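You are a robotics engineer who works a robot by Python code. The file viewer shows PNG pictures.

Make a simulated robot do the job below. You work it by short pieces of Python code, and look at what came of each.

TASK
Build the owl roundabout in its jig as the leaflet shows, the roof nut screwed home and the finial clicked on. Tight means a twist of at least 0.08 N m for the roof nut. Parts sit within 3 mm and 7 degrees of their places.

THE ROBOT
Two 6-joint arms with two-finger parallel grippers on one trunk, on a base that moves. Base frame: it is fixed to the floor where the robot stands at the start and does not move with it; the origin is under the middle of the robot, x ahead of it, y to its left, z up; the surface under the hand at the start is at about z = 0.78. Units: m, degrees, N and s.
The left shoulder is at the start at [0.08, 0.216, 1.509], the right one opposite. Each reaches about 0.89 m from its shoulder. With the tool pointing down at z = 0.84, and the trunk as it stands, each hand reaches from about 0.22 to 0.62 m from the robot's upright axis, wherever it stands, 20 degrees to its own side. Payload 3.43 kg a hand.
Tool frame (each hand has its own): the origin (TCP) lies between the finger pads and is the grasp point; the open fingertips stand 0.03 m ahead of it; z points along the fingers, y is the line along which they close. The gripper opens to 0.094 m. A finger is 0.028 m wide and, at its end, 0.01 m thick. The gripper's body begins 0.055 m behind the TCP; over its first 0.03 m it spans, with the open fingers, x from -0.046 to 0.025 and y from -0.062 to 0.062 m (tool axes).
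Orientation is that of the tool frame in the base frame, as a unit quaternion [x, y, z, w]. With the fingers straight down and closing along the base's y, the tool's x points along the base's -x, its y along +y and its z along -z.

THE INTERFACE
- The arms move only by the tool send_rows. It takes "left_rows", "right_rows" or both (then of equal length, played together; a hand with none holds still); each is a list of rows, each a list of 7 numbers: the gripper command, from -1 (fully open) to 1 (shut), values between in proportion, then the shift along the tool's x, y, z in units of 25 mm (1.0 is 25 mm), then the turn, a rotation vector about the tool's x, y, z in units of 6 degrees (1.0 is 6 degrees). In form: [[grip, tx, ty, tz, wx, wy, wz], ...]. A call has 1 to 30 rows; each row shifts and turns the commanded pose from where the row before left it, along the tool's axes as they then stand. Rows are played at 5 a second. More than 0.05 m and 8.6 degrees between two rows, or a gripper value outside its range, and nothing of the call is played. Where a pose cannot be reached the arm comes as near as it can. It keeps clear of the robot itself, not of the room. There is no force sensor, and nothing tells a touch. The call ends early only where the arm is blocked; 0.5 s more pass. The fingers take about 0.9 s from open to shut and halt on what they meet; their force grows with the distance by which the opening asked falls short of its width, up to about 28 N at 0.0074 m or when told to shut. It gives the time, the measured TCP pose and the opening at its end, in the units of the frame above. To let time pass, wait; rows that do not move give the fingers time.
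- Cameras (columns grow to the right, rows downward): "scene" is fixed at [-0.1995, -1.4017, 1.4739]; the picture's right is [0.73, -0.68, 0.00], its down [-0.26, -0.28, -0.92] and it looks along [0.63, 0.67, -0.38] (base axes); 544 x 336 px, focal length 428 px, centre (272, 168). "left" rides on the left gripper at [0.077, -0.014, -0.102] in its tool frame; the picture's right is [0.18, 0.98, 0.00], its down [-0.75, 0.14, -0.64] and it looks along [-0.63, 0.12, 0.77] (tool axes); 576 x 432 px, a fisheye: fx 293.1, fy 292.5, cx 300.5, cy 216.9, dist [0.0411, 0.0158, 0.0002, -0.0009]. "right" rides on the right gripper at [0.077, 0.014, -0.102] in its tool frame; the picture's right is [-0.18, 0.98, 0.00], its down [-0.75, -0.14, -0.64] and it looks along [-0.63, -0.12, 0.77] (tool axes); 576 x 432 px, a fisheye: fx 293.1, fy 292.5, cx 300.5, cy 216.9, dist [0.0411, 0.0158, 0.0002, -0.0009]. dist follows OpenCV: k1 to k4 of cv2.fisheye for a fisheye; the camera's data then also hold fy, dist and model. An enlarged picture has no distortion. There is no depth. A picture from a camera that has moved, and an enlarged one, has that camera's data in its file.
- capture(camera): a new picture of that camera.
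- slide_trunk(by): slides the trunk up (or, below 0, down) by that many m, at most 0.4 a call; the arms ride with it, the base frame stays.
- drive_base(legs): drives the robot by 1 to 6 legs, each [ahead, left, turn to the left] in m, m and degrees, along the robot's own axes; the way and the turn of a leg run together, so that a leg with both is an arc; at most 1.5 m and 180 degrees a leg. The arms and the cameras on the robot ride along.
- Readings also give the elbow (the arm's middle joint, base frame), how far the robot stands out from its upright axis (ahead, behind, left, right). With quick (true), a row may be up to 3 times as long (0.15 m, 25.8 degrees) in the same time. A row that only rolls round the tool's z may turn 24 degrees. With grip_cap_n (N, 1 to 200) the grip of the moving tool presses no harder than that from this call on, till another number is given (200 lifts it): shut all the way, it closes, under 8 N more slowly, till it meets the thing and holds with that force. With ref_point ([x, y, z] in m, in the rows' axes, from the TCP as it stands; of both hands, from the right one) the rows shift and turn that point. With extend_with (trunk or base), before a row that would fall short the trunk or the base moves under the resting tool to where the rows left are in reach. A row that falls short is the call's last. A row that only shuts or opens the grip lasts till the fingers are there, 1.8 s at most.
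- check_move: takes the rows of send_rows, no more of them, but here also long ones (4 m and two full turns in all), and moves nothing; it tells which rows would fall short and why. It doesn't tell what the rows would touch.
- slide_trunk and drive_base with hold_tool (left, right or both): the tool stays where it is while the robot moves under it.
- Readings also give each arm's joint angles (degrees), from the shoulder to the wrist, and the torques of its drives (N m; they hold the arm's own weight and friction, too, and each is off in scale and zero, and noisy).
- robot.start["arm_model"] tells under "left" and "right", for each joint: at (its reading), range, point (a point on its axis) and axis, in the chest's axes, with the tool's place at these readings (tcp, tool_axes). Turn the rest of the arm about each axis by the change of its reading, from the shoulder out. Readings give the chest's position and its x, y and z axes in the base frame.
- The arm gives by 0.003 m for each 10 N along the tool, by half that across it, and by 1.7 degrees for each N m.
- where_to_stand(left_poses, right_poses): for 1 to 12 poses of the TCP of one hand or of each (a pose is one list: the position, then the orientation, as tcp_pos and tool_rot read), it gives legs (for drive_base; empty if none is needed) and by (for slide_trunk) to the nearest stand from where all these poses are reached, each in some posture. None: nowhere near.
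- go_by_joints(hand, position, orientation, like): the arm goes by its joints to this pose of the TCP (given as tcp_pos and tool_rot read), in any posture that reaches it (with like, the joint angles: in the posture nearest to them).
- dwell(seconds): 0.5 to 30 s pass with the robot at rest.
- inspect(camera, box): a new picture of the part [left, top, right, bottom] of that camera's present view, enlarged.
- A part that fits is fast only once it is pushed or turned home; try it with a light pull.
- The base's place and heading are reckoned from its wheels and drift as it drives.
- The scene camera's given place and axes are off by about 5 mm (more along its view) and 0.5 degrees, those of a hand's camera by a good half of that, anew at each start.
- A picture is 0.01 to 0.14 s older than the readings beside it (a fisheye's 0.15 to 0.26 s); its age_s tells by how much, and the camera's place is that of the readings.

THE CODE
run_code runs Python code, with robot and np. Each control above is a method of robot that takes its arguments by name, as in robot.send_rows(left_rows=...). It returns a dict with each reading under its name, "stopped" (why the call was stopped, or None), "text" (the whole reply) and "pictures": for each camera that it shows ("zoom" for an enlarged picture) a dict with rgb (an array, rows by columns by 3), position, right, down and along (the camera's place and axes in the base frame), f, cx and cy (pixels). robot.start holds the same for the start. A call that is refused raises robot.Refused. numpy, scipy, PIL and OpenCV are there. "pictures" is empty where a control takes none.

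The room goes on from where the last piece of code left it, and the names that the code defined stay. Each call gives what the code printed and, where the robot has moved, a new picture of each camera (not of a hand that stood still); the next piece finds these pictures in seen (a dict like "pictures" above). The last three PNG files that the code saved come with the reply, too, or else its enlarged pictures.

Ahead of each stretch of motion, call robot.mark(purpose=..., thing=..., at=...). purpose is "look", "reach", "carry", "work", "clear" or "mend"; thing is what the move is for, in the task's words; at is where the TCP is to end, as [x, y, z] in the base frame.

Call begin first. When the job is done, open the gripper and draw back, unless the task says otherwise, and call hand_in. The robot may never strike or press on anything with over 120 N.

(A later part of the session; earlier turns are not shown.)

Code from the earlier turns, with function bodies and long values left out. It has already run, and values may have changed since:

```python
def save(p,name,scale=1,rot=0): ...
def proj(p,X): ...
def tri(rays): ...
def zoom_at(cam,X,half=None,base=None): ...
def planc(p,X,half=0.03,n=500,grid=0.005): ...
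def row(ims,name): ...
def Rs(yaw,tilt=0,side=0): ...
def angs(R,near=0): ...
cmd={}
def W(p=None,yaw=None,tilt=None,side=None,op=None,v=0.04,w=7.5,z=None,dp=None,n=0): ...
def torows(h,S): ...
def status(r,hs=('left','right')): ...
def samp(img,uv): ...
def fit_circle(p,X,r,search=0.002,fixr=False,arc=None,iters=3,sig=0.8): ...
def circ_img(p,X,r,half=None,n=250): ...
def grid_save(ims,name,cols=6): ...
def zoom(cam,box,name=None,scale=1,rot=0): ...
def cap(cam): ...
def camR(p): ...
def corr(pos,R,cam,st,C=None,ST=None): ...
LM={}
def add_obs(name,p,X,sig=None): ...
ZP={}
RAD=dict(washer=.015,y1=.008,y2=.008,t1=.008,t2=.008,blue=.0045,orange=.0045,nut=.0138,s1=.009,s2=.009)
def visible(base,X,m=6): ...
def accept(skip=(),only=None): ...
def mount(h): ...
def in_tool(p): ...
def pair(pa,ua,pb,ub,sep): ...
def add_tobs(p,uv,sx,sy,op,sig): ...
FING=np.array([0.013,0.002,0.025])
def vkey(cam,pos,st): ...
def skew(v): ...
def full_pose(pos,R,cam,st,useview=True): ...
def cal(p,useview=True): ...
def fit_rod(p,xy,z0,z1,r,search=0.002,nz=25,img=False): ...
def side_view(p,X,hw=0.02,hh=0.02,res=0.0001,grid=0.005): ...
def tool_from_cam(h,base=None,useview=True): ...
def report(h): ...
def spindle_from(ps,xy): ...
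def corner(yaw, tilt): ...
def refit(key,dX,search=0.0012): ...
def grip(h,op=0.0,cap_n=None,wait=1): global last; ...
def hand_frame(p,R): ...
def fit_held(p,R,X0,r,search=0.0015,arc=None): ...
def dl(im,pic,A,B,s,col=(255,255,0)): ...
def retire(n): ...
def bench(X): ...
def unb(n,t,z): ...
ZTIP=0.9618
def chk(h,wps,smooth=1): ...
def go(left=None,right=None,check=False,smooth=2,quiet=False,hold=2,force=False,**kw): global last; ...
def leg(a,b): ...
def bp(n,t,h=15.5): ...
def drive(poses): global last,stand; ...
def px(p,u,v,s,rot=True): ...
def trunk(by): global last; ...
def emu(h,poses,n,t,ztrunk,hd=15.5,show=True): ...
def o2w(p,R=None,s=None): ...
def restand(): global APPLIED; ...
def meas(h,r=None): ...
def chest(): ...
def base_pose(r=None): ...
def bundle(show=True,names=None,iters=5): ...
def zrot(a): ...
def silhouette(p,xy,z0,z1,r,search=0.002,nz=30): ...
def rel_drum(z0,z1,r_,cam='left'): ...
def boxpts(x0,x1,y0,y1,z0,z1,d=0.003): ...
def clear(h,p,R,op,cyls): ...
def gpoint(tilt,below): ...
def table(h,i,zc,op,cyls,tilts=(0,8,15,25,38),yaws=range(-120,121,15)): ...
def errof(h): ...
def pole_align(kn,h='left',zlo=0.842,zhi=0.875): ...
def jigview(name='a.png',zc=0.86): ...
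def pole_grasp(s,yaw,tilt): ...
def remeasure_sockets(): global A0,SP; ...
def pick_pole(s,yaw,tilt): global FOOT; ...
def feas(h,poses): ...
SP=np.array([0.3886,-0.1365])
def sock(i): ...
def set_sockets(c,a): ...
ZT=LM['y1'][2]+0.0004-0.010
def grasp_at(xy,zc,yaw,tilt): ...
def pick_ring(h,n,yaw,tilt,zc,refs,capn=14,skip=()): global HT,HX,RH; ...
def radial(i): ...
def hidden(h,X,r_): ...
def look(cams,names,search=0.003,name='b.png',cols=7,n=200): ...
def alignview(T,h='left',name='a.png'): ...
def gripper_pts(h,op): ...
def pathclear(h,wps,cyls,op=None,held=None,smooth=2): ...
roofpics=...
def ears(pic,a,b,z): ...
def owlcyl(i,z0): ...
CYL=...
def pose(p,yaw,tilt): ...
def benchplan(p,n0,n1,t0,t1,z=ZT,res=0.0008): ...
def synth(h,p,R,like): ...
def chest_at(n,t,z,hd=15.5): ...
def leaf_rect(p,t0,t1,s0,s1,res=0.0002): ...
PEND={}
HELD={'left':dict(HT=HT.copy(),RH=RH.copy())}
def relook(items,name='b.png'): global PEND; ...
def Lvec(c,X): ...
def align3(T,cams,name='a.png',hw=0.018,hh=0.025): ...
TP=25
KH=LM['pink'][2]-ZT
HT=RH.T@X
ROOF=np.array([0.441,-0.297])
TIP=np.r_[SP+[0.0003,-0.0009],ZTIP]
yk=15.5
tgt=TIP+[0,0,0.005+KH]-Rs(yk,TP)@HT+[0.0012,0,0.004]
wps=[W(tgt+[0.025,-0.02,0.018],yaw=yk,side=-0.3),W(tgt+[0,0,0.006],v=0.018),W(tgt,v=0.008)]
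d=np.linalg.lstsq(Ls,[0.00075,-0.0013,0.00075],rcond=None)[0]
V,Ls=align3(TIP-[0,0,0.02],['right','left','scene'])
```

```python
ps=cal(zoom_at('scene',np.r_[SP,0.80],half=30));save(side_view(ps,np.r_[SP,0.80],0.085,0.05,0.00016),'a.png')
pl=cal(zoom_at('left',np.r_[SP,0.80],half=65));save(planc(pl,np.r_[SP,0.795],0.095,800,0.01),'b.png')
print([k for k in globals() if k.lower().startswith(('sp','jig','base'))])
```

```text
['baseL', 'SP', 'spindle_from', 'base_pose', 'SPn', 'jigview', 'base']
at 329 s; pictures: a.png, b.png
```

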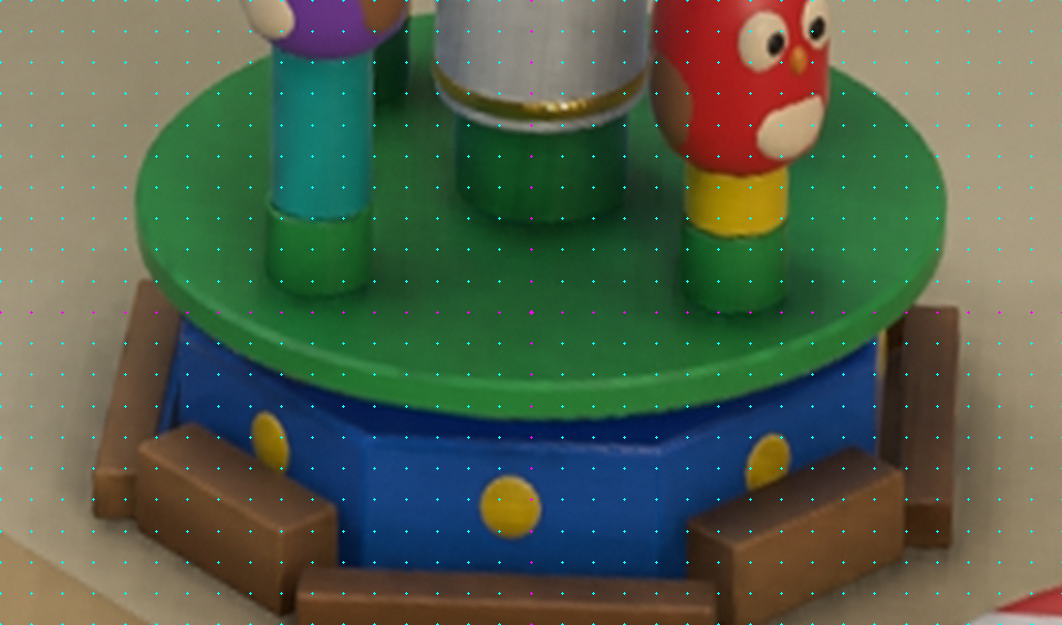

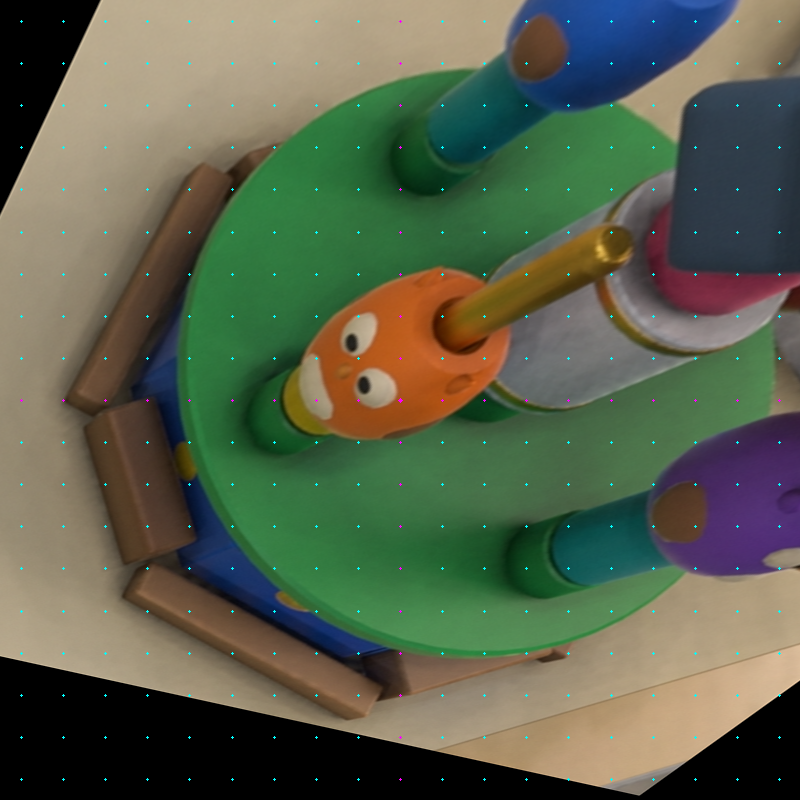

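```python
rays=[];res=0.05/300
for p,(u,v) in zip((roofpics[0],roofpics[2],roofpics[3],roofpics[4]),((179,152),(478-304,152),(786-608,122),(1044-912,140))):
    p=cal(p);X=np.r_[ROOF[0]+(150-v)*res,ROOF[1]+(150-u)*res,0.82]
    rays.append((p['position'],(X-p['position'])/np.linalg.norm(X-p['position'])))
HUB,er=tri(rays);print(HUB,np.array(er)*1000)
LM['rhub']=HUB-[0,0,0.001];RAD['rhub']=0.0045;ZP['rhub']=(HUB[2]-0.001,0.001)
def stripes(p,c,ztop,rr=(0.03,0.045,0.06)):
    """heading of the red segments' centres, mod 60, on the roof cone whose hub top is at ztop"""
    out=[]
    for r_ in rr:
        z=ztop-0.0138-(r_-0.0128)/(0.069-0.0128)*(ztop-0.0138-(ztop-RFH+0.010))
        a=np.radians(np.arange(0,360,0.5));P=np.c_[c[0]+r_*np.cos(a),c[1]+r_*np.sin(a),np.full(len(a),z)]
        uv=proj(p,P);Hh,Ww=p['rgb'].shape[:2];ok=(uv[:,0]>2)&(uv[:,0]<Ww-2)&(uv[:,1]>2)&(uv[:,1]<Hh-2)
        I=samp(p['rgb'].astype(float),uv[:,None,:])[:,0];red=(I[:,0]-I[:,1])/(I[:,0]+I[:,1]+1)
        s=np.where(red>0.18,1,-1)*ok
        c6=(s*np.exp(6j*a)).sum()/max(ok.sum(),1);out.append((round(float(np.degrees(np.angle(c6))/6%60),1),round(float(abs(c6)),2),round(ok.mean(),2)))
    return out
RFH=HUB[2]-ZT
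for p in roofpics: print(p['cam'],stripes(cal(p),HUB,HUB[2]))
```

```text
[ 0.4402 -0.2985  0.8235] [0.2389 0.6597 1.3973 0.7819]
left [(32.1, 0.61, np.float64(1.0)), (31.3, 0.63, np.float64(1.0)), (31.3, 0.64, np.float64(1.0))]
scene [(30.6, 0.52, np.float64(1.0)), (30.8, 0.53, np.float64(1.0)), (31.1, 0.53, np.float64(1.0))]
left [(31.4, 0.63, np.float64(1.0)), (31.6, 0.63, np.float64(0.78)), (29.7, 0.63, np.float64(0.45))]
right [(30.4, 0.52, np.float64(1.0)), (30.0, 0.59, np.float64(1.0)), (31.2, 0.62, np.float64(0.66))]
scene [(30.6, 0.52, np.float64(1.0)), (30.8, 0.53, np.float64(1.0)), (31.1, 0.53, np.float64(1.0))]
at 329 s; pictures: none, as the robot has not moved
```

```python
CYL['sleeve']=(SP[0],SP[1],0.012,0.876,0.914)
for k in ('roof','hub'): CYL.pop(k,None)
yr=31
gh=grasp_at(HUB,HUB[2]-0.0112,yr,0);print(gh)
w1=[W(dp=[-0.002,0.001,0.085],v=0.03)]
w2=[W([0.41,-0.20,1.0],tilt=15,yaw=22,side=0),W([0.436,-0.285,0.92],tilt=2,yaw=30,op=0.046),W(gh+[0,0,0.04],tilt=0,yaw=yr,v=0.03),W(gh+[0,0,0.024],v=0.012)]
print(pathclear('right',w1,{k:v for k,v in CYL.items() if k not in ('sleeve',)},op=0.033))
print(pathclear('right',w1+w2,{k:v for k,v in CYL.items() if k not in ('sleeve',)},op=0.04))
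chk('right',w1+w2)
robot.mark(purpose='clear',thing='pink sleeve',at=[0.385,-0.138,1.009])
grip('right',0.033,wait=0)
go(right=w1,hold=0,quiet=True)
robot.mark(purpose='reach',thing='roof',at=[float(x) for x in gh])
go(right=w2)
look(['right'],['rhub','nut','s4','s3'],search=0.004)
print(errof('right'));jigview('c.png',0.89)
```

```text
[ 0.4402 -0.2985  0.8404]
(4, (np.float64(0.010974385700656352), 'spindle', array([ 0.387, -0.138,  0.931, 15.5  , 25.   , -0.3  ,  0.   ])))
(12, (np.float64(0.009008378748380676), 'p3', array([ 0.387, -0.138,  0.931, 15.5  , 25.   , -0.3  ,  0.   ])))
11 every row is in reach
right opening 0.0327 t 330.1 None
right pos [ 0.4388 -0.2973  0.8604] ang [31.37  0.01  0.47] err mm [-1.5  1.2 -4. ] open 0.0459 q [-0.4, -1.9, 0.0, 84.4, 0.6, -82.6, -14.1] tau [-0.56, 9.55, -0.15, 5.49, -0.11, -0.23, -0.03]
t 333.6 stopped None chest [-0.008, -0.2169, 1.5073] base [-0.0076, -0.2182, 16.5]
rhub right d mm [-1.68 -1.06] r 4.67 e 0.09
[-0.0032  0.0009 -0.0041]
at 334 s; pictures: scene, right, b.png, c.png
```

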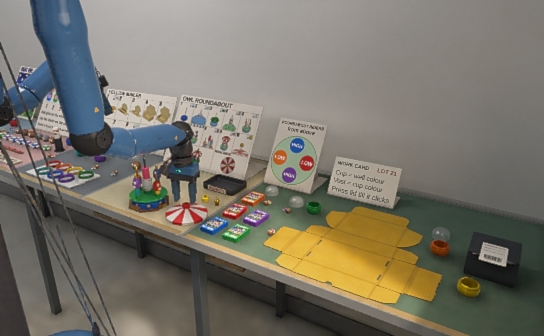

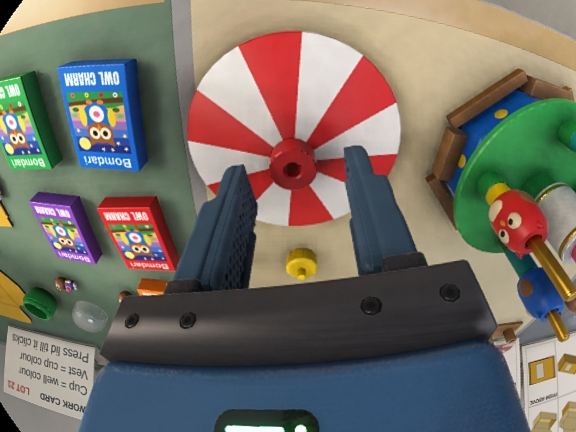

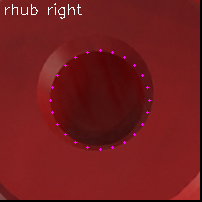

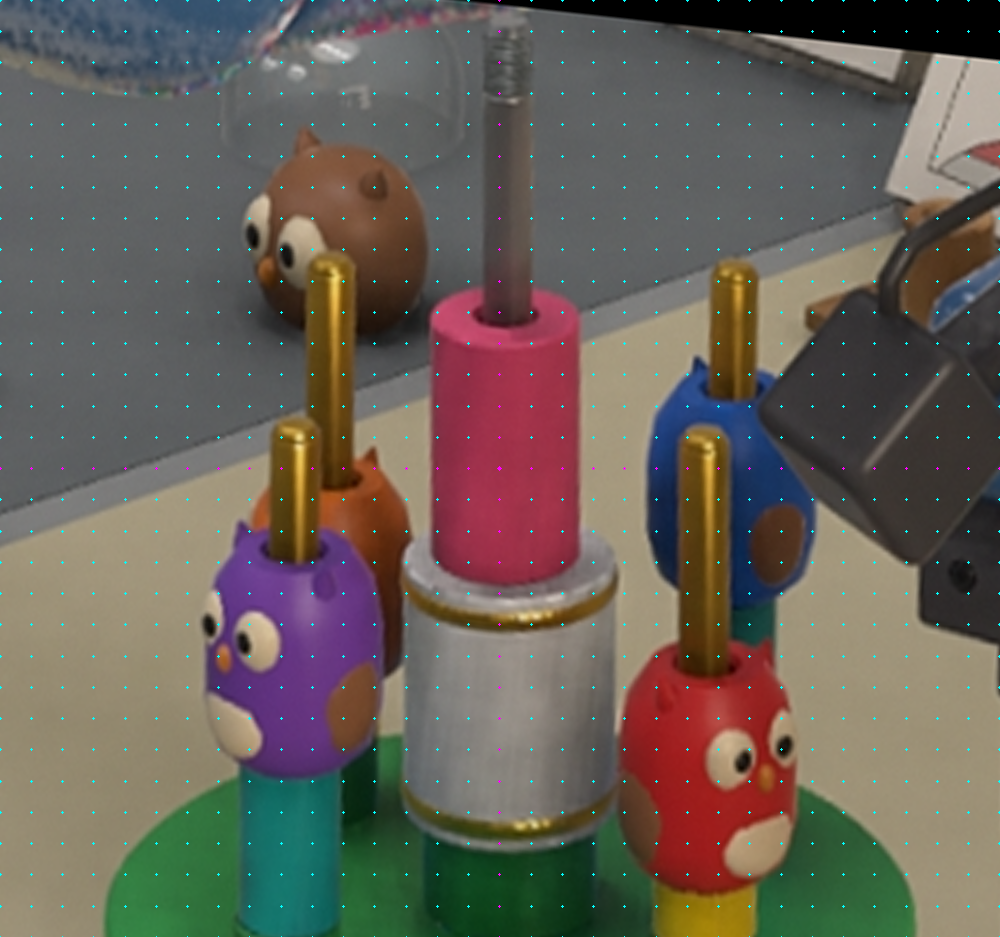

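```python
PEND.clear()
ph=cal(zoom_at('right',HUB,half=40));psc=cal(zoom_at('scene',HUB,half=14))
ims=[]
fits={}
for nm,p in (('r',ph),('s',psc),('l0',cal(roofpics[0])),('l1',cal(roofpics[2])),('r0',cal(roofpics[3]))):
    X0=HUB+([-0.001,-0.001,0] if nm=='r' else [0,0,0])
    X,r,e=fit_circle(p,X0,0.0055,0.0012,fixr=True,iters=2);X,r,e=fit_circle(p,X,0.0055,0.0005,iters=2)
    print(nm,((X-HUB)*1000).round(2),round(r*1000,2),round(e,2));ims.append(circ_img(p,X,r,half=0.015,n=240));fits[nm]=(p,X)
row(ims,'a.png')
relook([('right','nut',(-0.5,0))])
save(side_view(psc,HUB,0.04,0.025,0.00008),'c.png')
```

```text
r [-1.55 -0.83  0.  ] 5.46 0.01
s [-0.84 -0.8   0.  ] 5.42 0.04
l0 [-0.44 -0.53  0.  ] 5.38 0.04
l1 [-0.4  -0.71  0.  ] 5.33 0.05
r0 [1.79 0.   0.  ] 5.48 0.04
nut right [-1.3  0.2  0. ] 13.7 0.09
at 334 s; pictures: a.png, b.png, c.png
```

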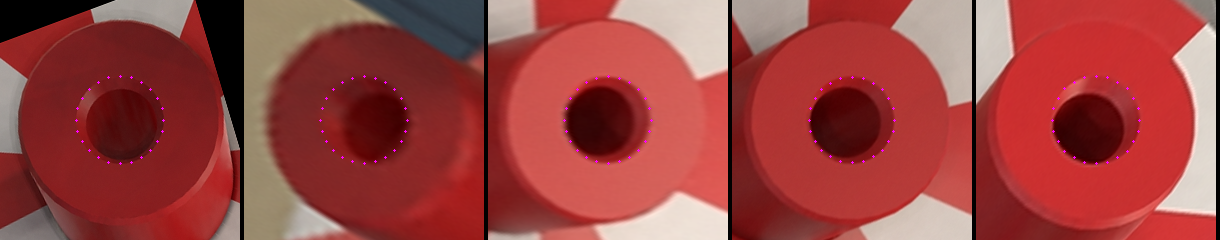

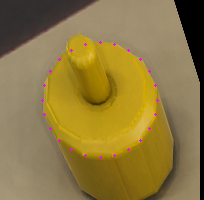

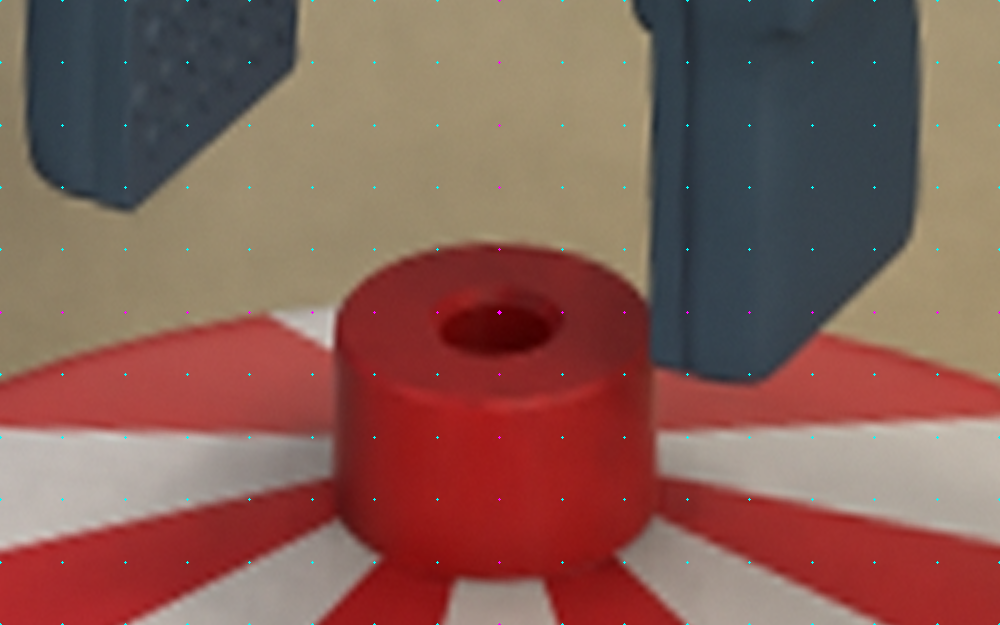

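```python
accept()
LM['rhub']=HUB.copy();RAD['rhub']=0.00545;ZP['rhub']=(0.823,0.001)
for k in ('r','s','l0','l1','r0'): add_obs('rhub',*fits[k])
bundle(names=['rhub','nut']);HUB=LM['rhub'].copy()
p,R=tool_from_cam('right');d=(HUB-p)[:2];print('to go',d*1000,p[2]-FING[2]-HUB[2])
go(right=[W(dp=np.r_[0.8*d,-0.0195],v=0.008,side=-0.3)],hold=0,quiet=True);grip('right',0.0,22)
retire('rhub')
p,R=tool_from_cam('right');RH=R.copy()
pic=cal(zoom_at('right',HUB,half=40))
X,rr,e,q=fit_held(pic,RH,HUB-p,0.00545,0.002);HT=RH.T@X;print(HT,rr,e,angs(R,31))
HELD['right']=dict(HT=HT.copy(),RH=RH.copy())
psc=cal(zoom_at('scene',HUB,half=14))
row([circ_img(q,X,rr,half=0.016,n=400),side_view(psc,HUB,0.03,0.02,0.0001)],'a.png')
pw=cal(zoom_at('right',HUB-[0.02,0.01,0.02],half=115));print(stripes(pw,p+X,HUB[2]))
```

```text
scene [ 1.79  3.45 -2.28] [-0.02  -0.242 -0.378]
left [-0.63  1.52 11.12] [-0.03   0.059  0.282]
right [ 1.86 -3.63  1.04] [ 0.24  -0.169 -0.049]
finger [0.0135 0.0013 0.0281] 0.56
stand 7 [-0.0129  0.001   0.0063]
view right [ 0.3749 -0.3298  0.9623] [0.91 0.24 0.46] [ 0.002 -0.019 -0.014]
view left [ 0.4168 -0.1193  1.0316] [-0.11 -0.02 -0.  ] [-0.     0.003 -0.003]
view right [ 0.2867 -0.1572  0.9844] [-1.07 -0.65 -0.53] [-0.003  0.033 -0.034]
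rhub [ 0.4396 -0.2992  0.8233] r0.08 s0.10 l0.01 l0.03 r0.07
nut [ 0.5451 -0.2538  0.7944]  s0.50 r0.12 l0.12 l0.13 l0.17 s0.30 r0.12 r0.16 r0.13 r0.19
rms 0.101
to go [ 2.0496 -1.5885] 0.009327003986331461
right opening 0.024 t 336.4 None
[-0.0008 -0.0001  0.0176] 0.005392747642316003 0.07036109840651902 [31.143   0.1673  0.1312]
[(31.4, 0.43, np.float64(1.0)), (30.2, 0.51, np.float64(1.0)), (29.8, 0.55, np.float64(0.84))]
at 336 s; pictures: scene, right, a.png
```

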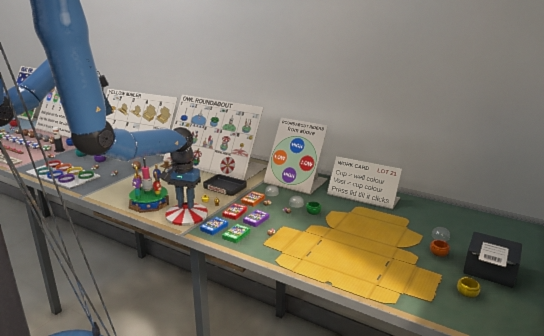

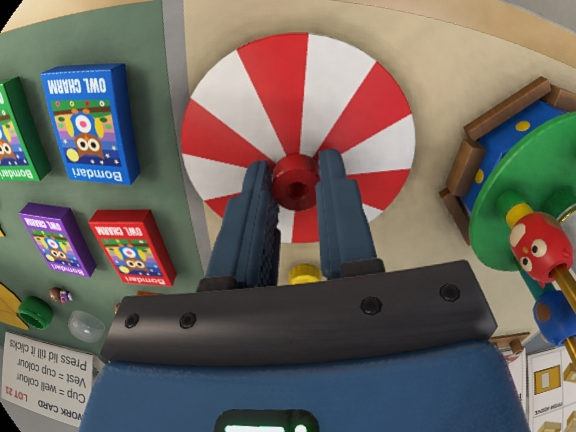

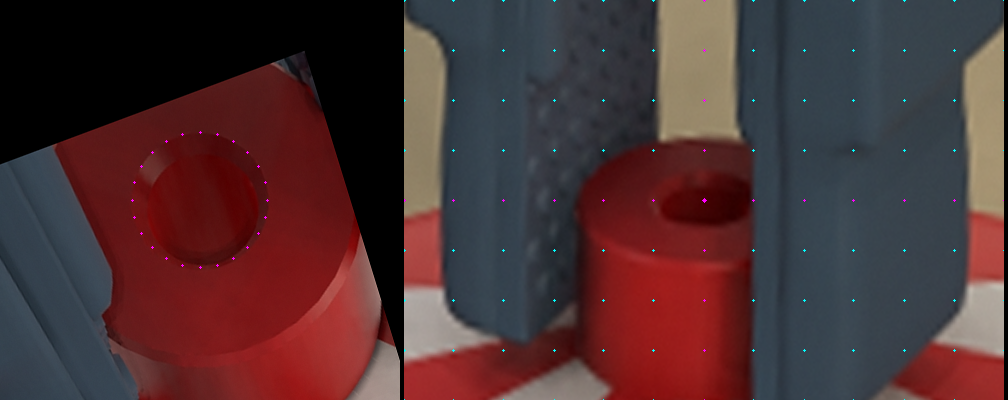

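```python
def rod_from(cams,xy,z0,z1,r=0.00395):
    Ls=[];os_=[];ks=[]
    for c in cams:
        p=cal(zoom_at(c,np.r_[xy[:2],(z0+z1)/2],half=25 if c=='scene' else 35))
        f_=fit_rod(p,xy,z0,z1,r,search=0.003);Ls.append(f_['l'][:2]);os_.append(f_['o']);ks.append(f_['k']);print(c,round(f_['o']*1000,2),round(f_['k']*1000,2),round(f_['r']*1000,2))
    Ls=np.array(Ls);return xy[:2]+np.linalg.lstsq(Ls,np.array(os_),rcond=None)[0],np.linalg.lstsq(Ls,np.array(ks),rcond=None)[0]
c_,k_=rod_from(['left','scene'],SP,0.92,0.948);print((c_-SP)*1000,k_*1000)
V,Ls=align3(np.r_[SP,ZTIP-0.02],['left','scene'],hh=0.03)
TIP=np.r_[c_,ZTIP];yq=cmd['right'][3]-15.3
tgt=TIP+[0,0,0.005+RFH]-Rs(yq,0)@HT+[0.001,-0.0005,0.003];print(tgt)
wps=[W(dp=[0,0,0.03],v=0.02),W([0.437,-0.29,0.985],yaw=yq+8),W([0.42,-0.235,1.036],yaw=yq+3,v=0.035),W(tgt+[0.003,-0.008,0.004],yaw=yq,v=0.03),W(tgt,v=0.006)]
print(pathclear('right',wps,{k:v for k,v in CYL.items() if k not in('nut','fin')},op=0.025,held=(HT,0.069,RFH)))
go(right=wps,check=True)
```

```text
left -0.57 0.0 3.95
scene -1.15 0.0 3.65
[ 0.3359 -1.9995] [-0.  0.]
panel width 364 L [[0.9, 0.44], [-0.91, 0.42]]
[ 0.3892 -0.1391  1.031 ]
(13, (np.float64(0.007800951340857787), 'held-spindle', array([ 0.389, -0.139,  1.031, 15.655,  0.   , -0.3  ,  0.   ])))
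right 0 [ 0.441 -0.3    0.854 30.955  0.    -0.3    0.   ] [ -0.3  -1.3   0.   82.5  -0.3 -81.1 -13.7] 0.0 [ 0.146 -0.391  1.144]
right 4 [ 0.437 -0.289  0.98  23.949  0.    -0.3    0.   ] [  -2.4   -2.8    0.   106.8   -0.3 -104.    -4.7] 0.0 [ 0.137 -0.393  1.144]
right 8 [ 0.407 -0.195  1.036 17.283  0.    -0.3    0.   ] [ -18.6    1.7    0.   112.    -0.3 -113.9   18.1] 0.0 [ 0.158 -0.371  1.146]
right 12 [ 0.389 -0.139  1.031 15.655  0.    -0.3    0.   ] [ -27.1    4.9    0.   107.5   -0.3 -112.5   28.3] 0.0 [ 0.168 -0.352  1.15 ]
13 every row is in reach
at 336 s; pictures: scene, a.png
```

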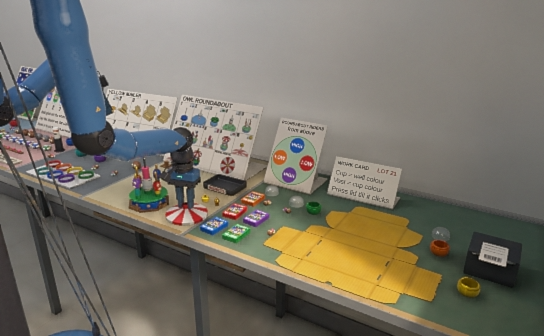

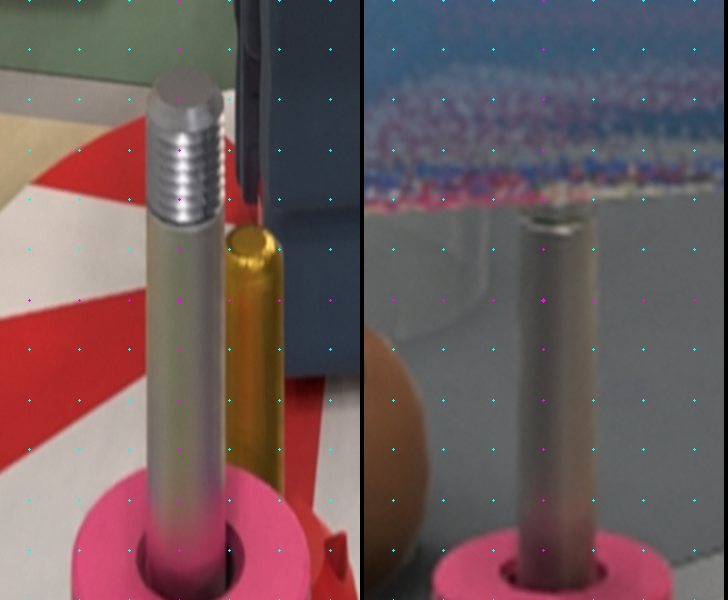

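```python
robot.mark(purpose='carry',thing='roof onto the spindle',at=[float(x) for x in tgt-[0,0,0.06]])
go(right=wps)
report('right')
p,R=tool_from_cam('right');pic=cal(zoom_at('right',p+R@HT,half=40))
X,rr,e,q=fit_held(pic,RH,RH@HT,0.00545,0.0015);print('slip',(RH.T@X-HT)*1000,rr,e)
pl=cal(zoom_at('left',TIP,half=75));psc=cal(zoom_at('scene',TIP,half=30))
save(side_view(psc,TIP,0.08,0.06,0.00016),'a.png');save(side_view(pl,TIP,0.08,0.08,0.00016),'b.png')
```

```text
right pos [ 0.387  -0.142   1.0283] ang [15.99  0.14  0.21] err mm [-2.2 -3.  -2.7] open 0.024 q [-26.9, 4.0, 0.0, 108.1, 0.1, -111.9, 27.9] tau [-0.23, 13.2, -0.15, 5.49, -0.11, -0.09, -0.06]
t 339.5 stopped None chest [-0.0083, -0.2168, 1.5073] base [-0.0076, -0.2182, 16.5]
right cam-derived tcp [ 0.3857 -0.1411  1.0276] [15.95  0.05  0.12] minus cmd [-3.5 -2.  -3.3] | with view [-3.5 -2.  -3.3] [15.95  0.05  0.12]
slip [-0.2393  0.0694  0.0009] 0.0052967905721138355 0.07345055252701535
at 340 s; pictures: scene, right, a.png, b.png
```

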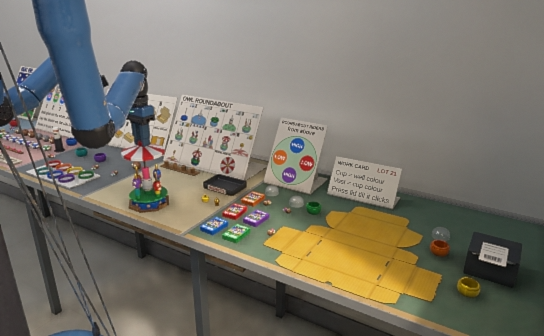

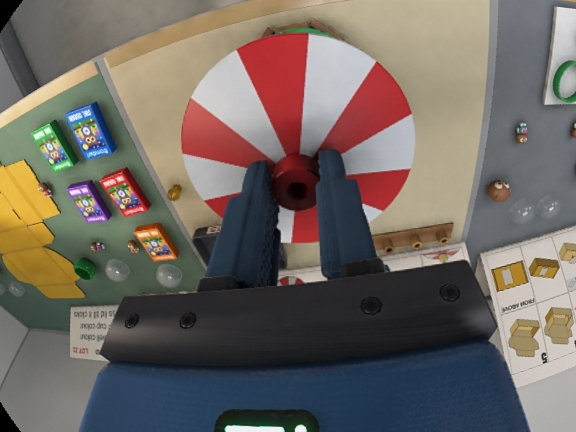

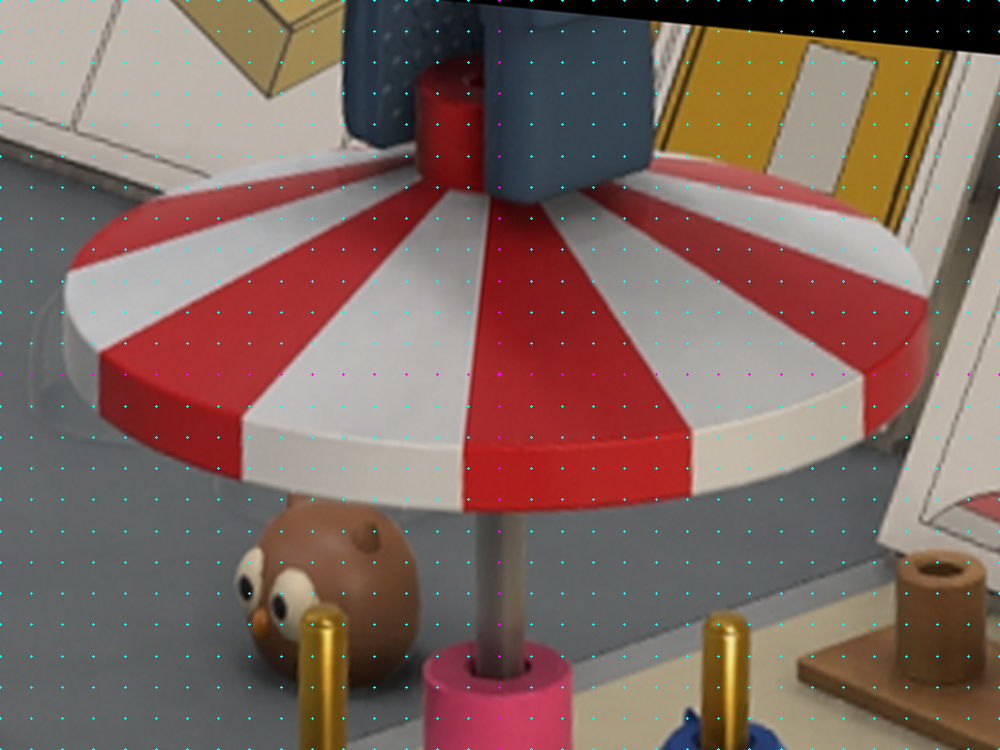

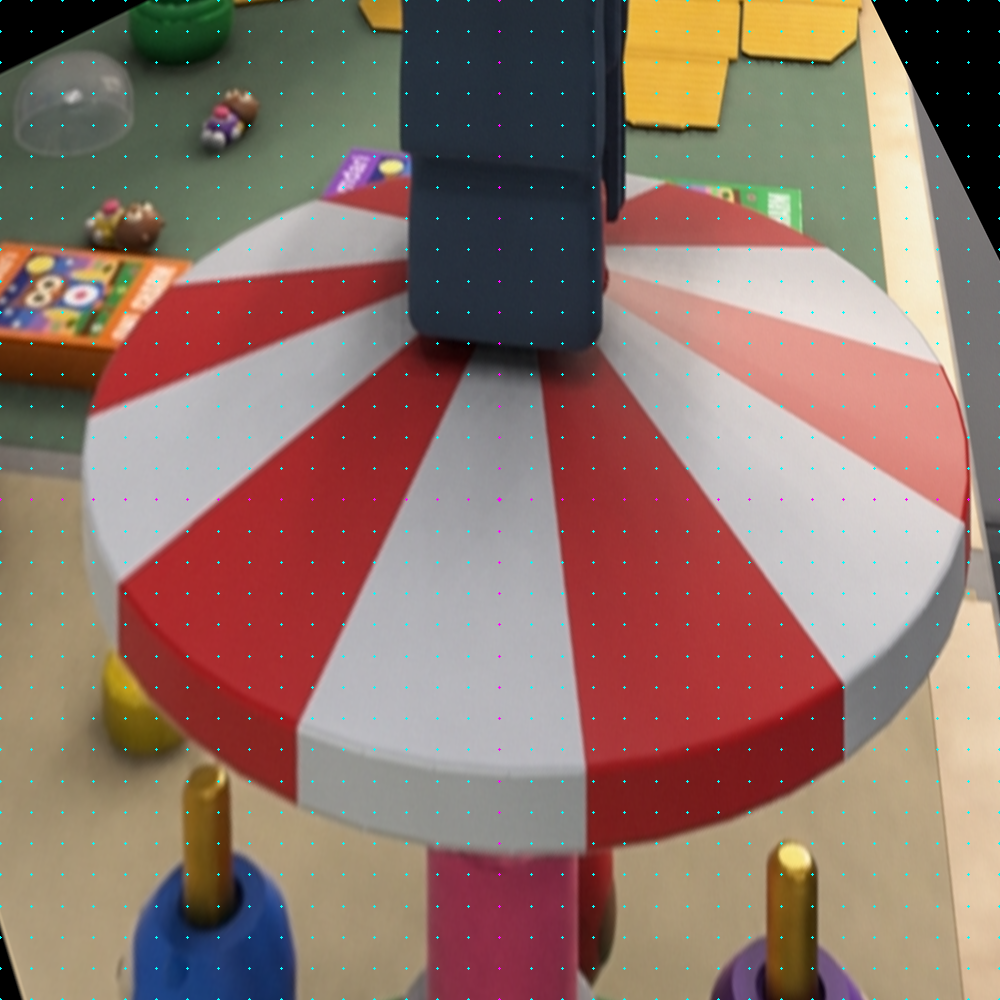

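```python
go(right=[W(dp=[0.002,0.0029,-0.001],n=2)])
def roofoff(zr):
    out=[];Ls=[];ims=[]
    for c in ('left','scene'):
        p=cal(zoom_at(c,np.r_[TIP[:2],zr],half=75 if c=='left' else 30))
        cc,ed=silhouette(p,TIP,zr+0.002,zr+0.008,0.069,search=0.006)
        v=TIP[:2]-p['position'][:2];v/=np.linalg.norm(v);l=np.array([-v[1],v[0]])
        im=side_view(p,np.r_[TIP[:2],zr-0.02],0.08,0.06,0.00016);ims.append(im)
        print(c,'edges',ed.round(2),'mid',ed.mean().round(2));out.append(ed.mean());Ls.append(l)
    return np.linalg.solve(np.array(Ls),out),ims
report('right');zr=tool_from_cam('right')[0][2]-0.061
d,ims=roofoff(zr);print(d);save(ims[0],'a.png');save(ims[1],'b.png')
```

```text
right pos [ 0.3883 -0.1374  1.0278] ang [15.99  0.14  0.21] err mm [-2.8 -1.3 -2.2] open 0.024 q [-27.0, 4.6, 0.0, 107.4, 0.1, -111.8, 28.0] tau [-0.23, 13.25, -0.24, 5.05, -0.12, -0.15, -0.03]
t 340.6 stopped None chest [-0.0082, -0.2169, 1.5073] base [-0.0076, -0.2182, 16.5]
right cam-derived tcp [ 0.3892 -0.1383  1.0272] [15.91  0.1   0.27] minus cmd [-1.9 -2.2 -2.8] | with view [-1.9 -2.2 -2.8] [15.91  0.1   0.27]
left edges [-70.57  70.91] mid 0.17
scene edges [-73.34  68.86] mid -2.24
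[ 1.3467 -2.4191]
at 341 s; pictures: scene, right, a.png, b.png
```

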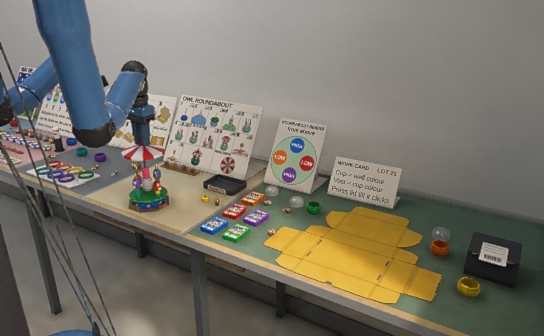

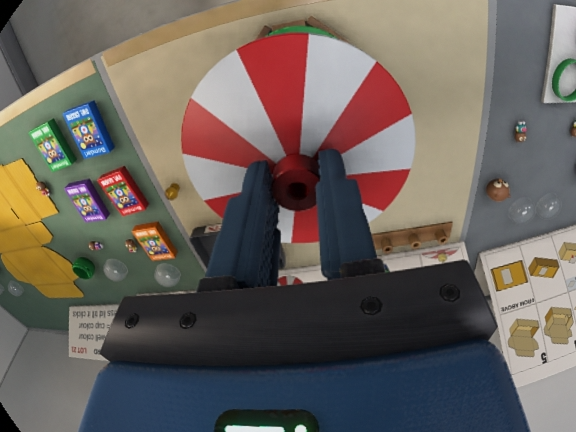

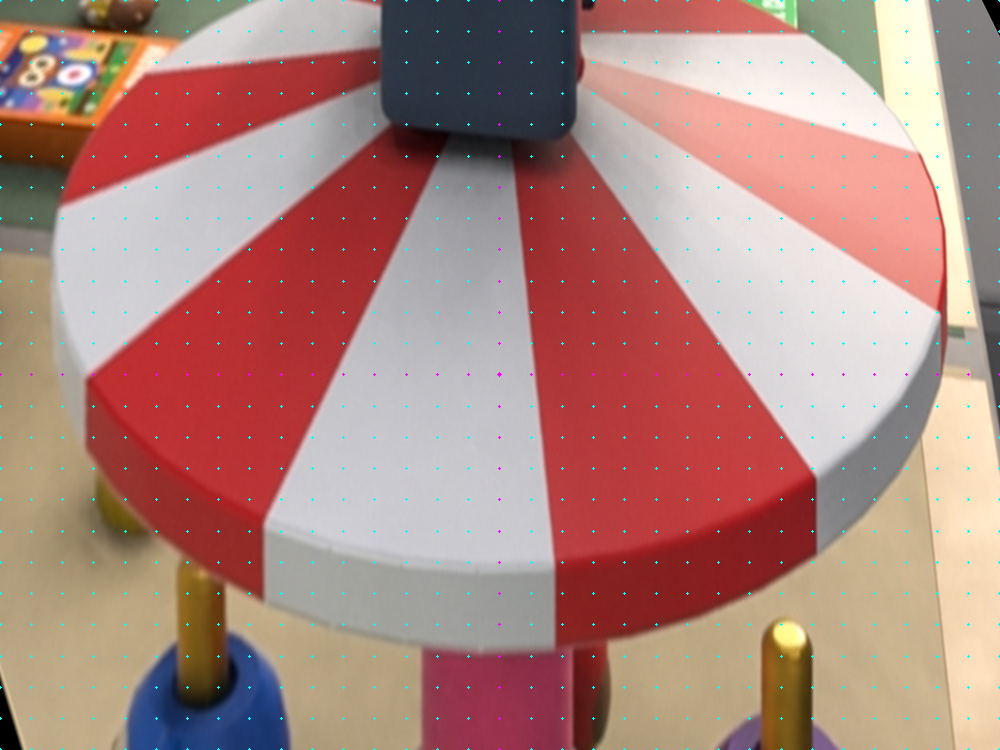

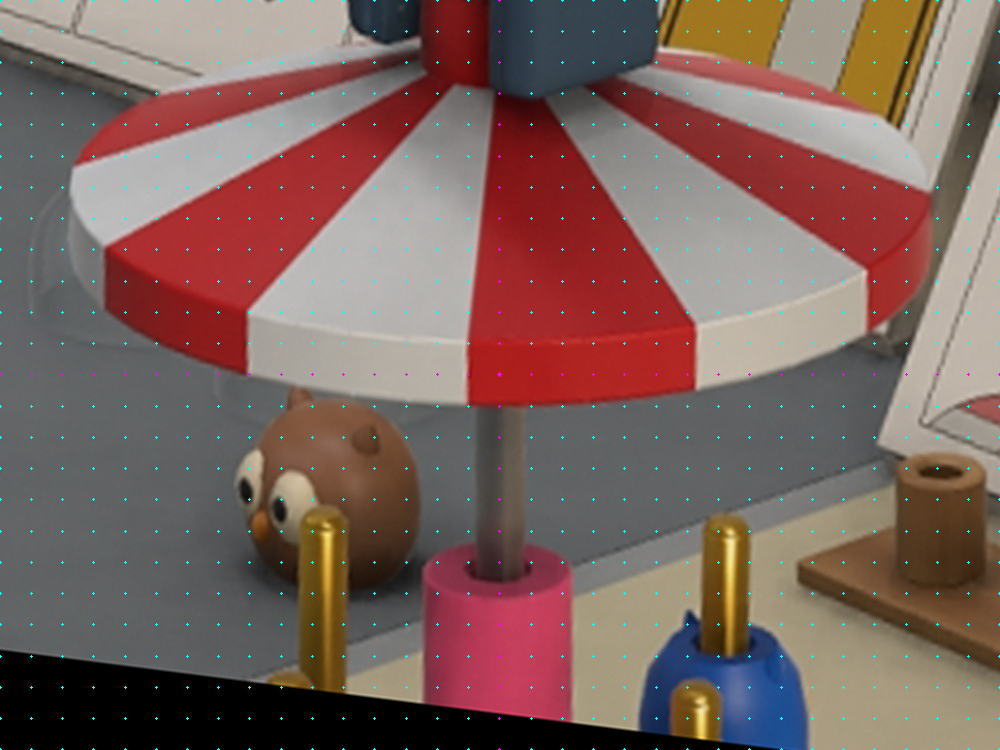

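```python
go(right=[W(dp=[0.0002,0.0007,-0.003],n=1),W(dp=[0,0,-0.014],v=0.004)])
report('right')
p,R=tool_from_cam('right');pic=cal(zoom_at('right',p+R@HT,half=40))
X,rr,e,q=fit_held(pic,RH,RH@HT,0.00545,0.0015);print('slip',(RH.T@X-HT)*1000,rr,e)
d,ims=roofoff(p[2]-0.061);save(ims[0],'a.png');save(ims[1],'b.png')
```

```text
right pos [ 0.3894 -0.1367  1.0111] ang [15.99  0.14  0.21] err mm [-1.9 -1.3 -1.9] open 0.024 q [-26.9, 4.2, 0.0, 104.6, 0.2, -108.6, 28.0] tau [-0.27, 12.8, 0.31, 5.41, -0.18, -0.15, 0.0]
t 342.3 stopped None chest [-0.0082, -0.2168, 1.5073] base [-0.0076, -0.2182, 16.6]
right cam-derived tcp [ 0.3887 -0.1372  1.0098] [15.93  0.02  0.26] minus cmd [-2.7 -1.7 -3.2] | with view [-2.7 -1.7 -3.2] [15.93  0.02  0.26]
slip [-0.2389  0.0716  0.0009] 0.00530012352367167 0.07295642082101558
left edges [-69.62  71.47] mid 0.93
scene edges [-69.57  68.17] mid -0.7
at 342 s; pictures: scene, right, a.png, b.png
```

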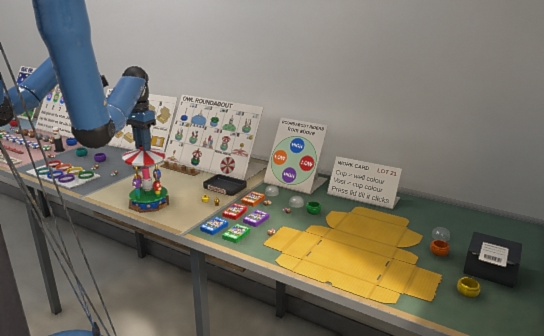

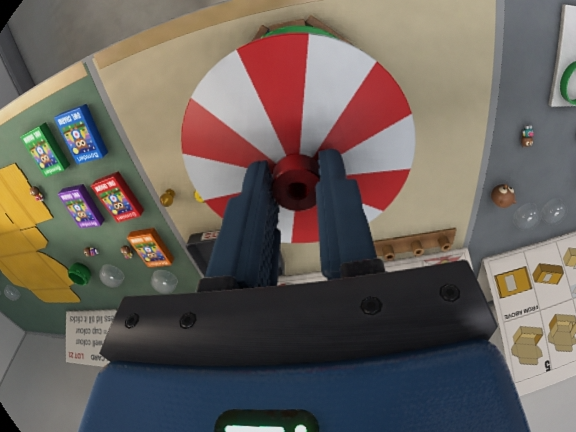

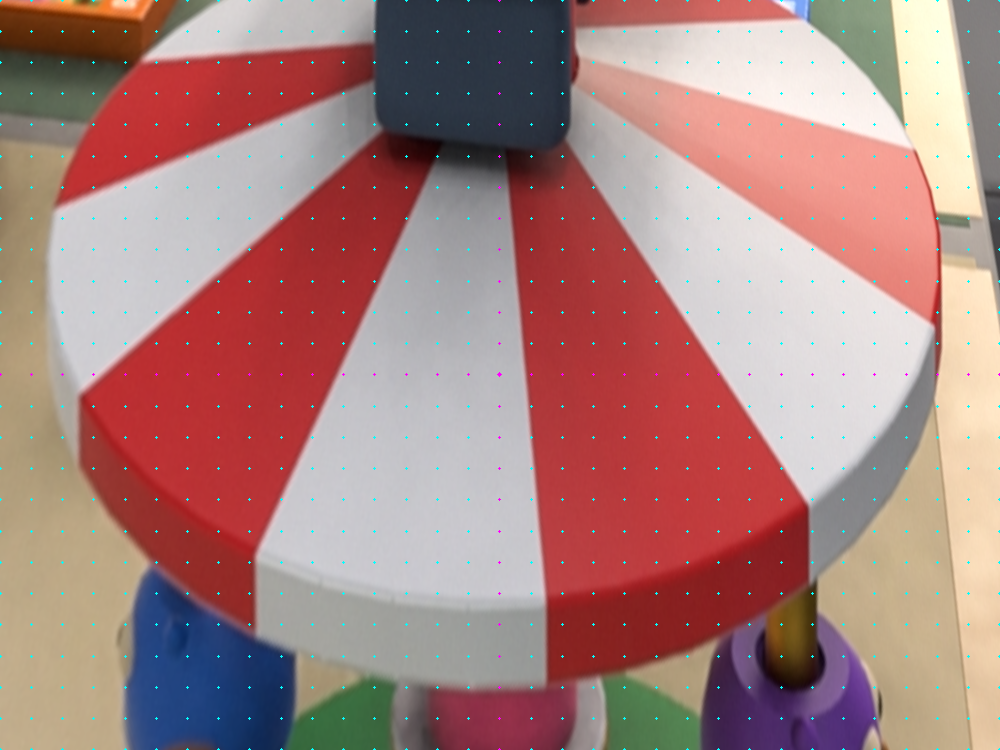

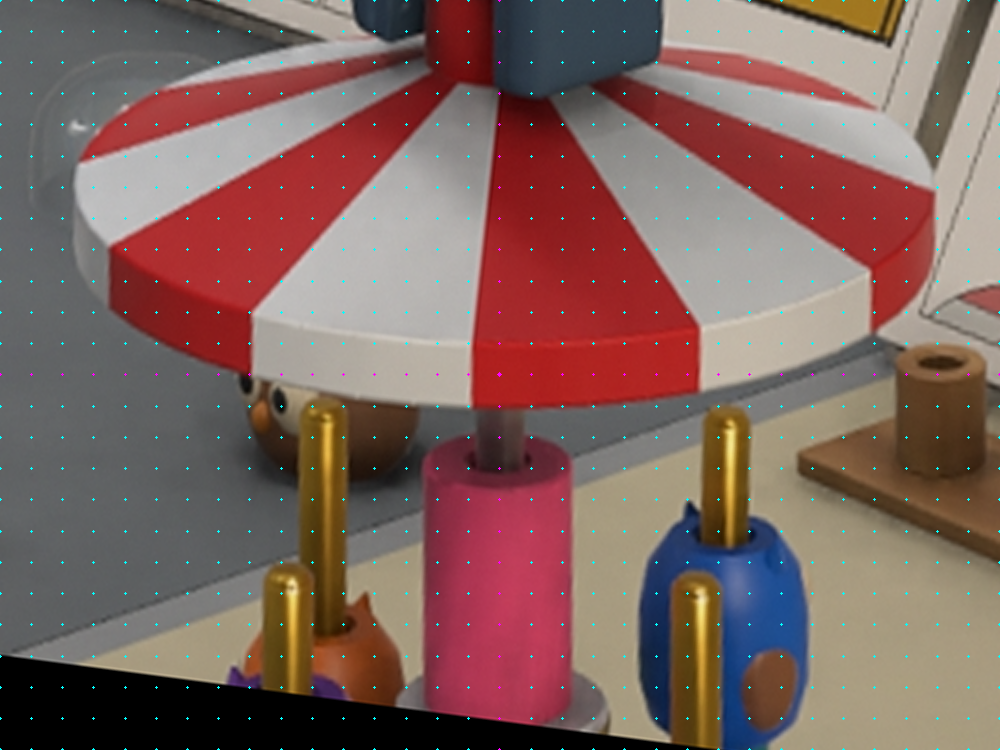

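```python
go(right=[W(dp=[-0.0004,0.0002,-0.004],v=0.004),W(dp=[0,0,-0.02],v=0.005)])
report('right')
p,R=tool_from_cam('right');pic=cal(zoom_at('right',p+R@HT,half=40))
X,rr,e,q=fit_held(pic,RH,RH@HT,0.00545,0.0015);print('slip',(RH.T@X-HT)*1000,rr,e)
save(pic,'a.png');psc=cal(zoom_at('scene',np.r_[TIP[:2],0.92],half=40));save(side_view(psc,np.r_[TIP[:2],0.92],0.08,0.075,0.00016),'b.png')
```

```text
right pos [ 0.3907 -0.1355  0.9855] ang [15.99  0.02  0.11] err mm [-0.2 -0.2 -3.5] open 0.024 q [-27.1, 3.7, 0.0, 100.7, 0.1, -104.3, 28.1] tau [-0.48, 13.88, 0.37, 6.07, -0.02, 0.09, -0.02]
t 344.2 stopped None chest [-0.0084, -0.2172, 1.5073] base [-0.0076, -0.2183, 16.5]
right cam-derived tcp [ 0.3888 -0.1362  0.9857] [15.94  0.    0.18] minus cmd [-2.2 -0.9 -3.3] | with view [-2.2 -0.9 -3.3] [15.94  0.    0.18]
slip [-0.3185  0.0567  0.0011] 0.005247653877945781 0.09440562391490681
at 344 s; pictures: scene, right, a.png, b.png
```

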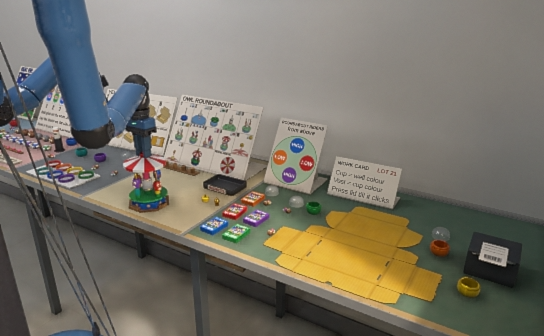

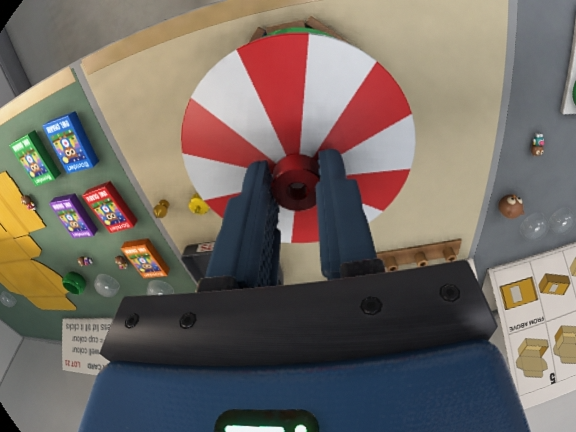

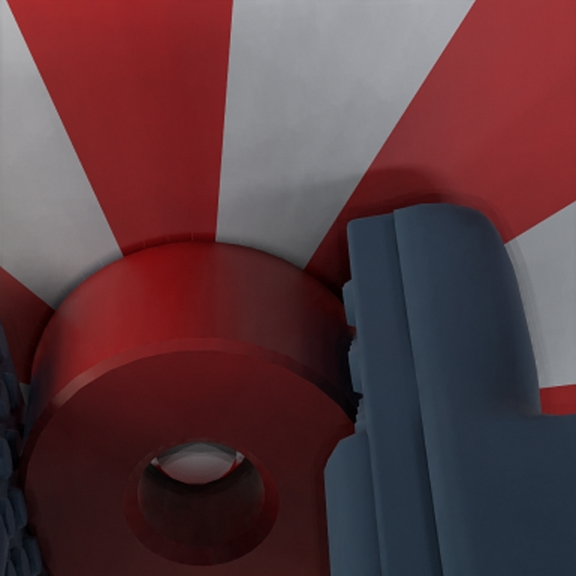

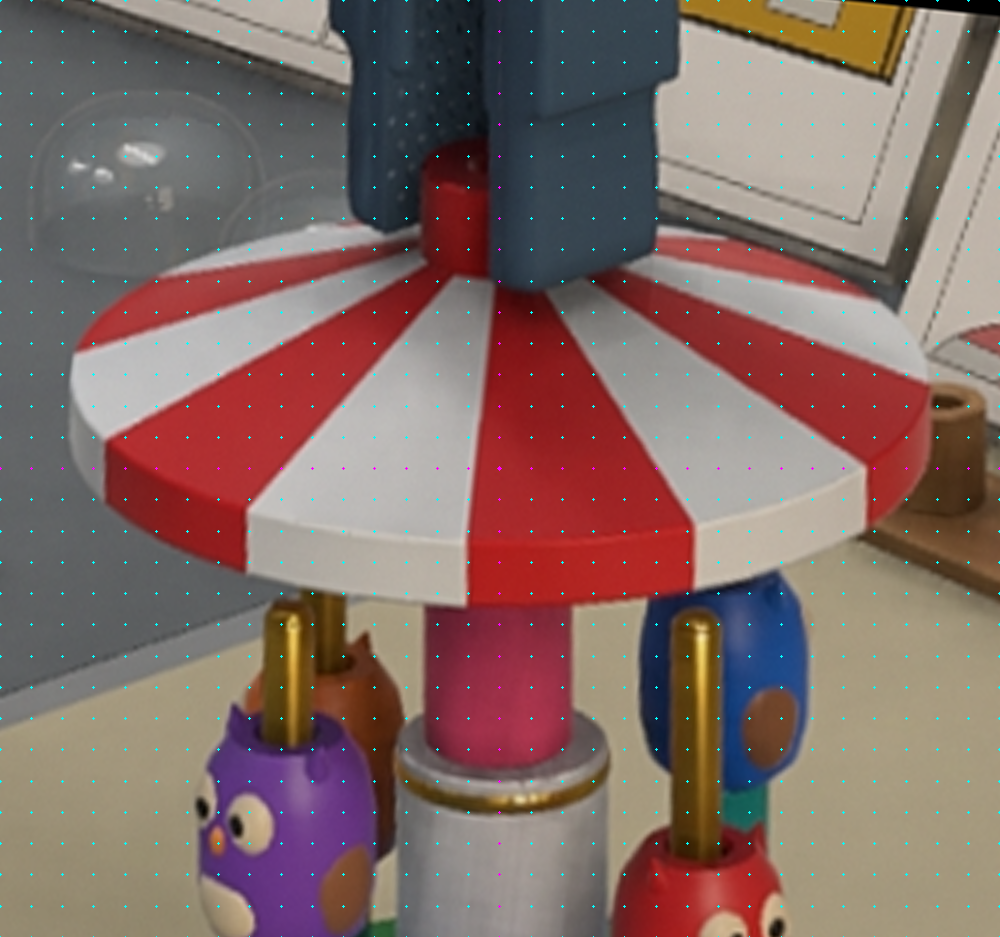

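```python
go(right=[W(dp=[0,0,-0.009],v=0.005),W(dp=[0,0,-0.007],v=0.0035)])
report('right')
p,R=tool_from_cam('right');pic=cal(zoom_at('right',p+R@HT,half=50))
save(pic,'a.png');psc=cal(zoom_at('scene',np.r_[TIP[:2],0.92],half=40));save(side_view(psc,np.r_[TIP[:2],0.92],0.08,0.075,0.00016),'b.png')
```

```text
right pos [ 0.39   -0.1365  0.9696] ang [15.99  0.14  0.21] err mm [-0.9 -1.3 -3.4] open 0.024 q [-27.1, 3.3, 0.0, 98.3, 0.1, -101.4, 28.1] tau [0.39, 12.69, 0.04, 5.37, -0.15, -0.06, -0.06]
t 345.7 stopped None chest [-0.0083, -0.2168, 1.5073] base [-0.0076, -0.2182, 16.6]
right cam-derived tcp [ 0.388 -0.135  0.97 ] [15.97  0.12  0.26] minus cmd [-2.9  0.3 -3. ] | with view [-2.9  0.3 -3. ] [15.97  0.12  0.26]
at 346 s; pictures: scene, right, a.png, b.png
```

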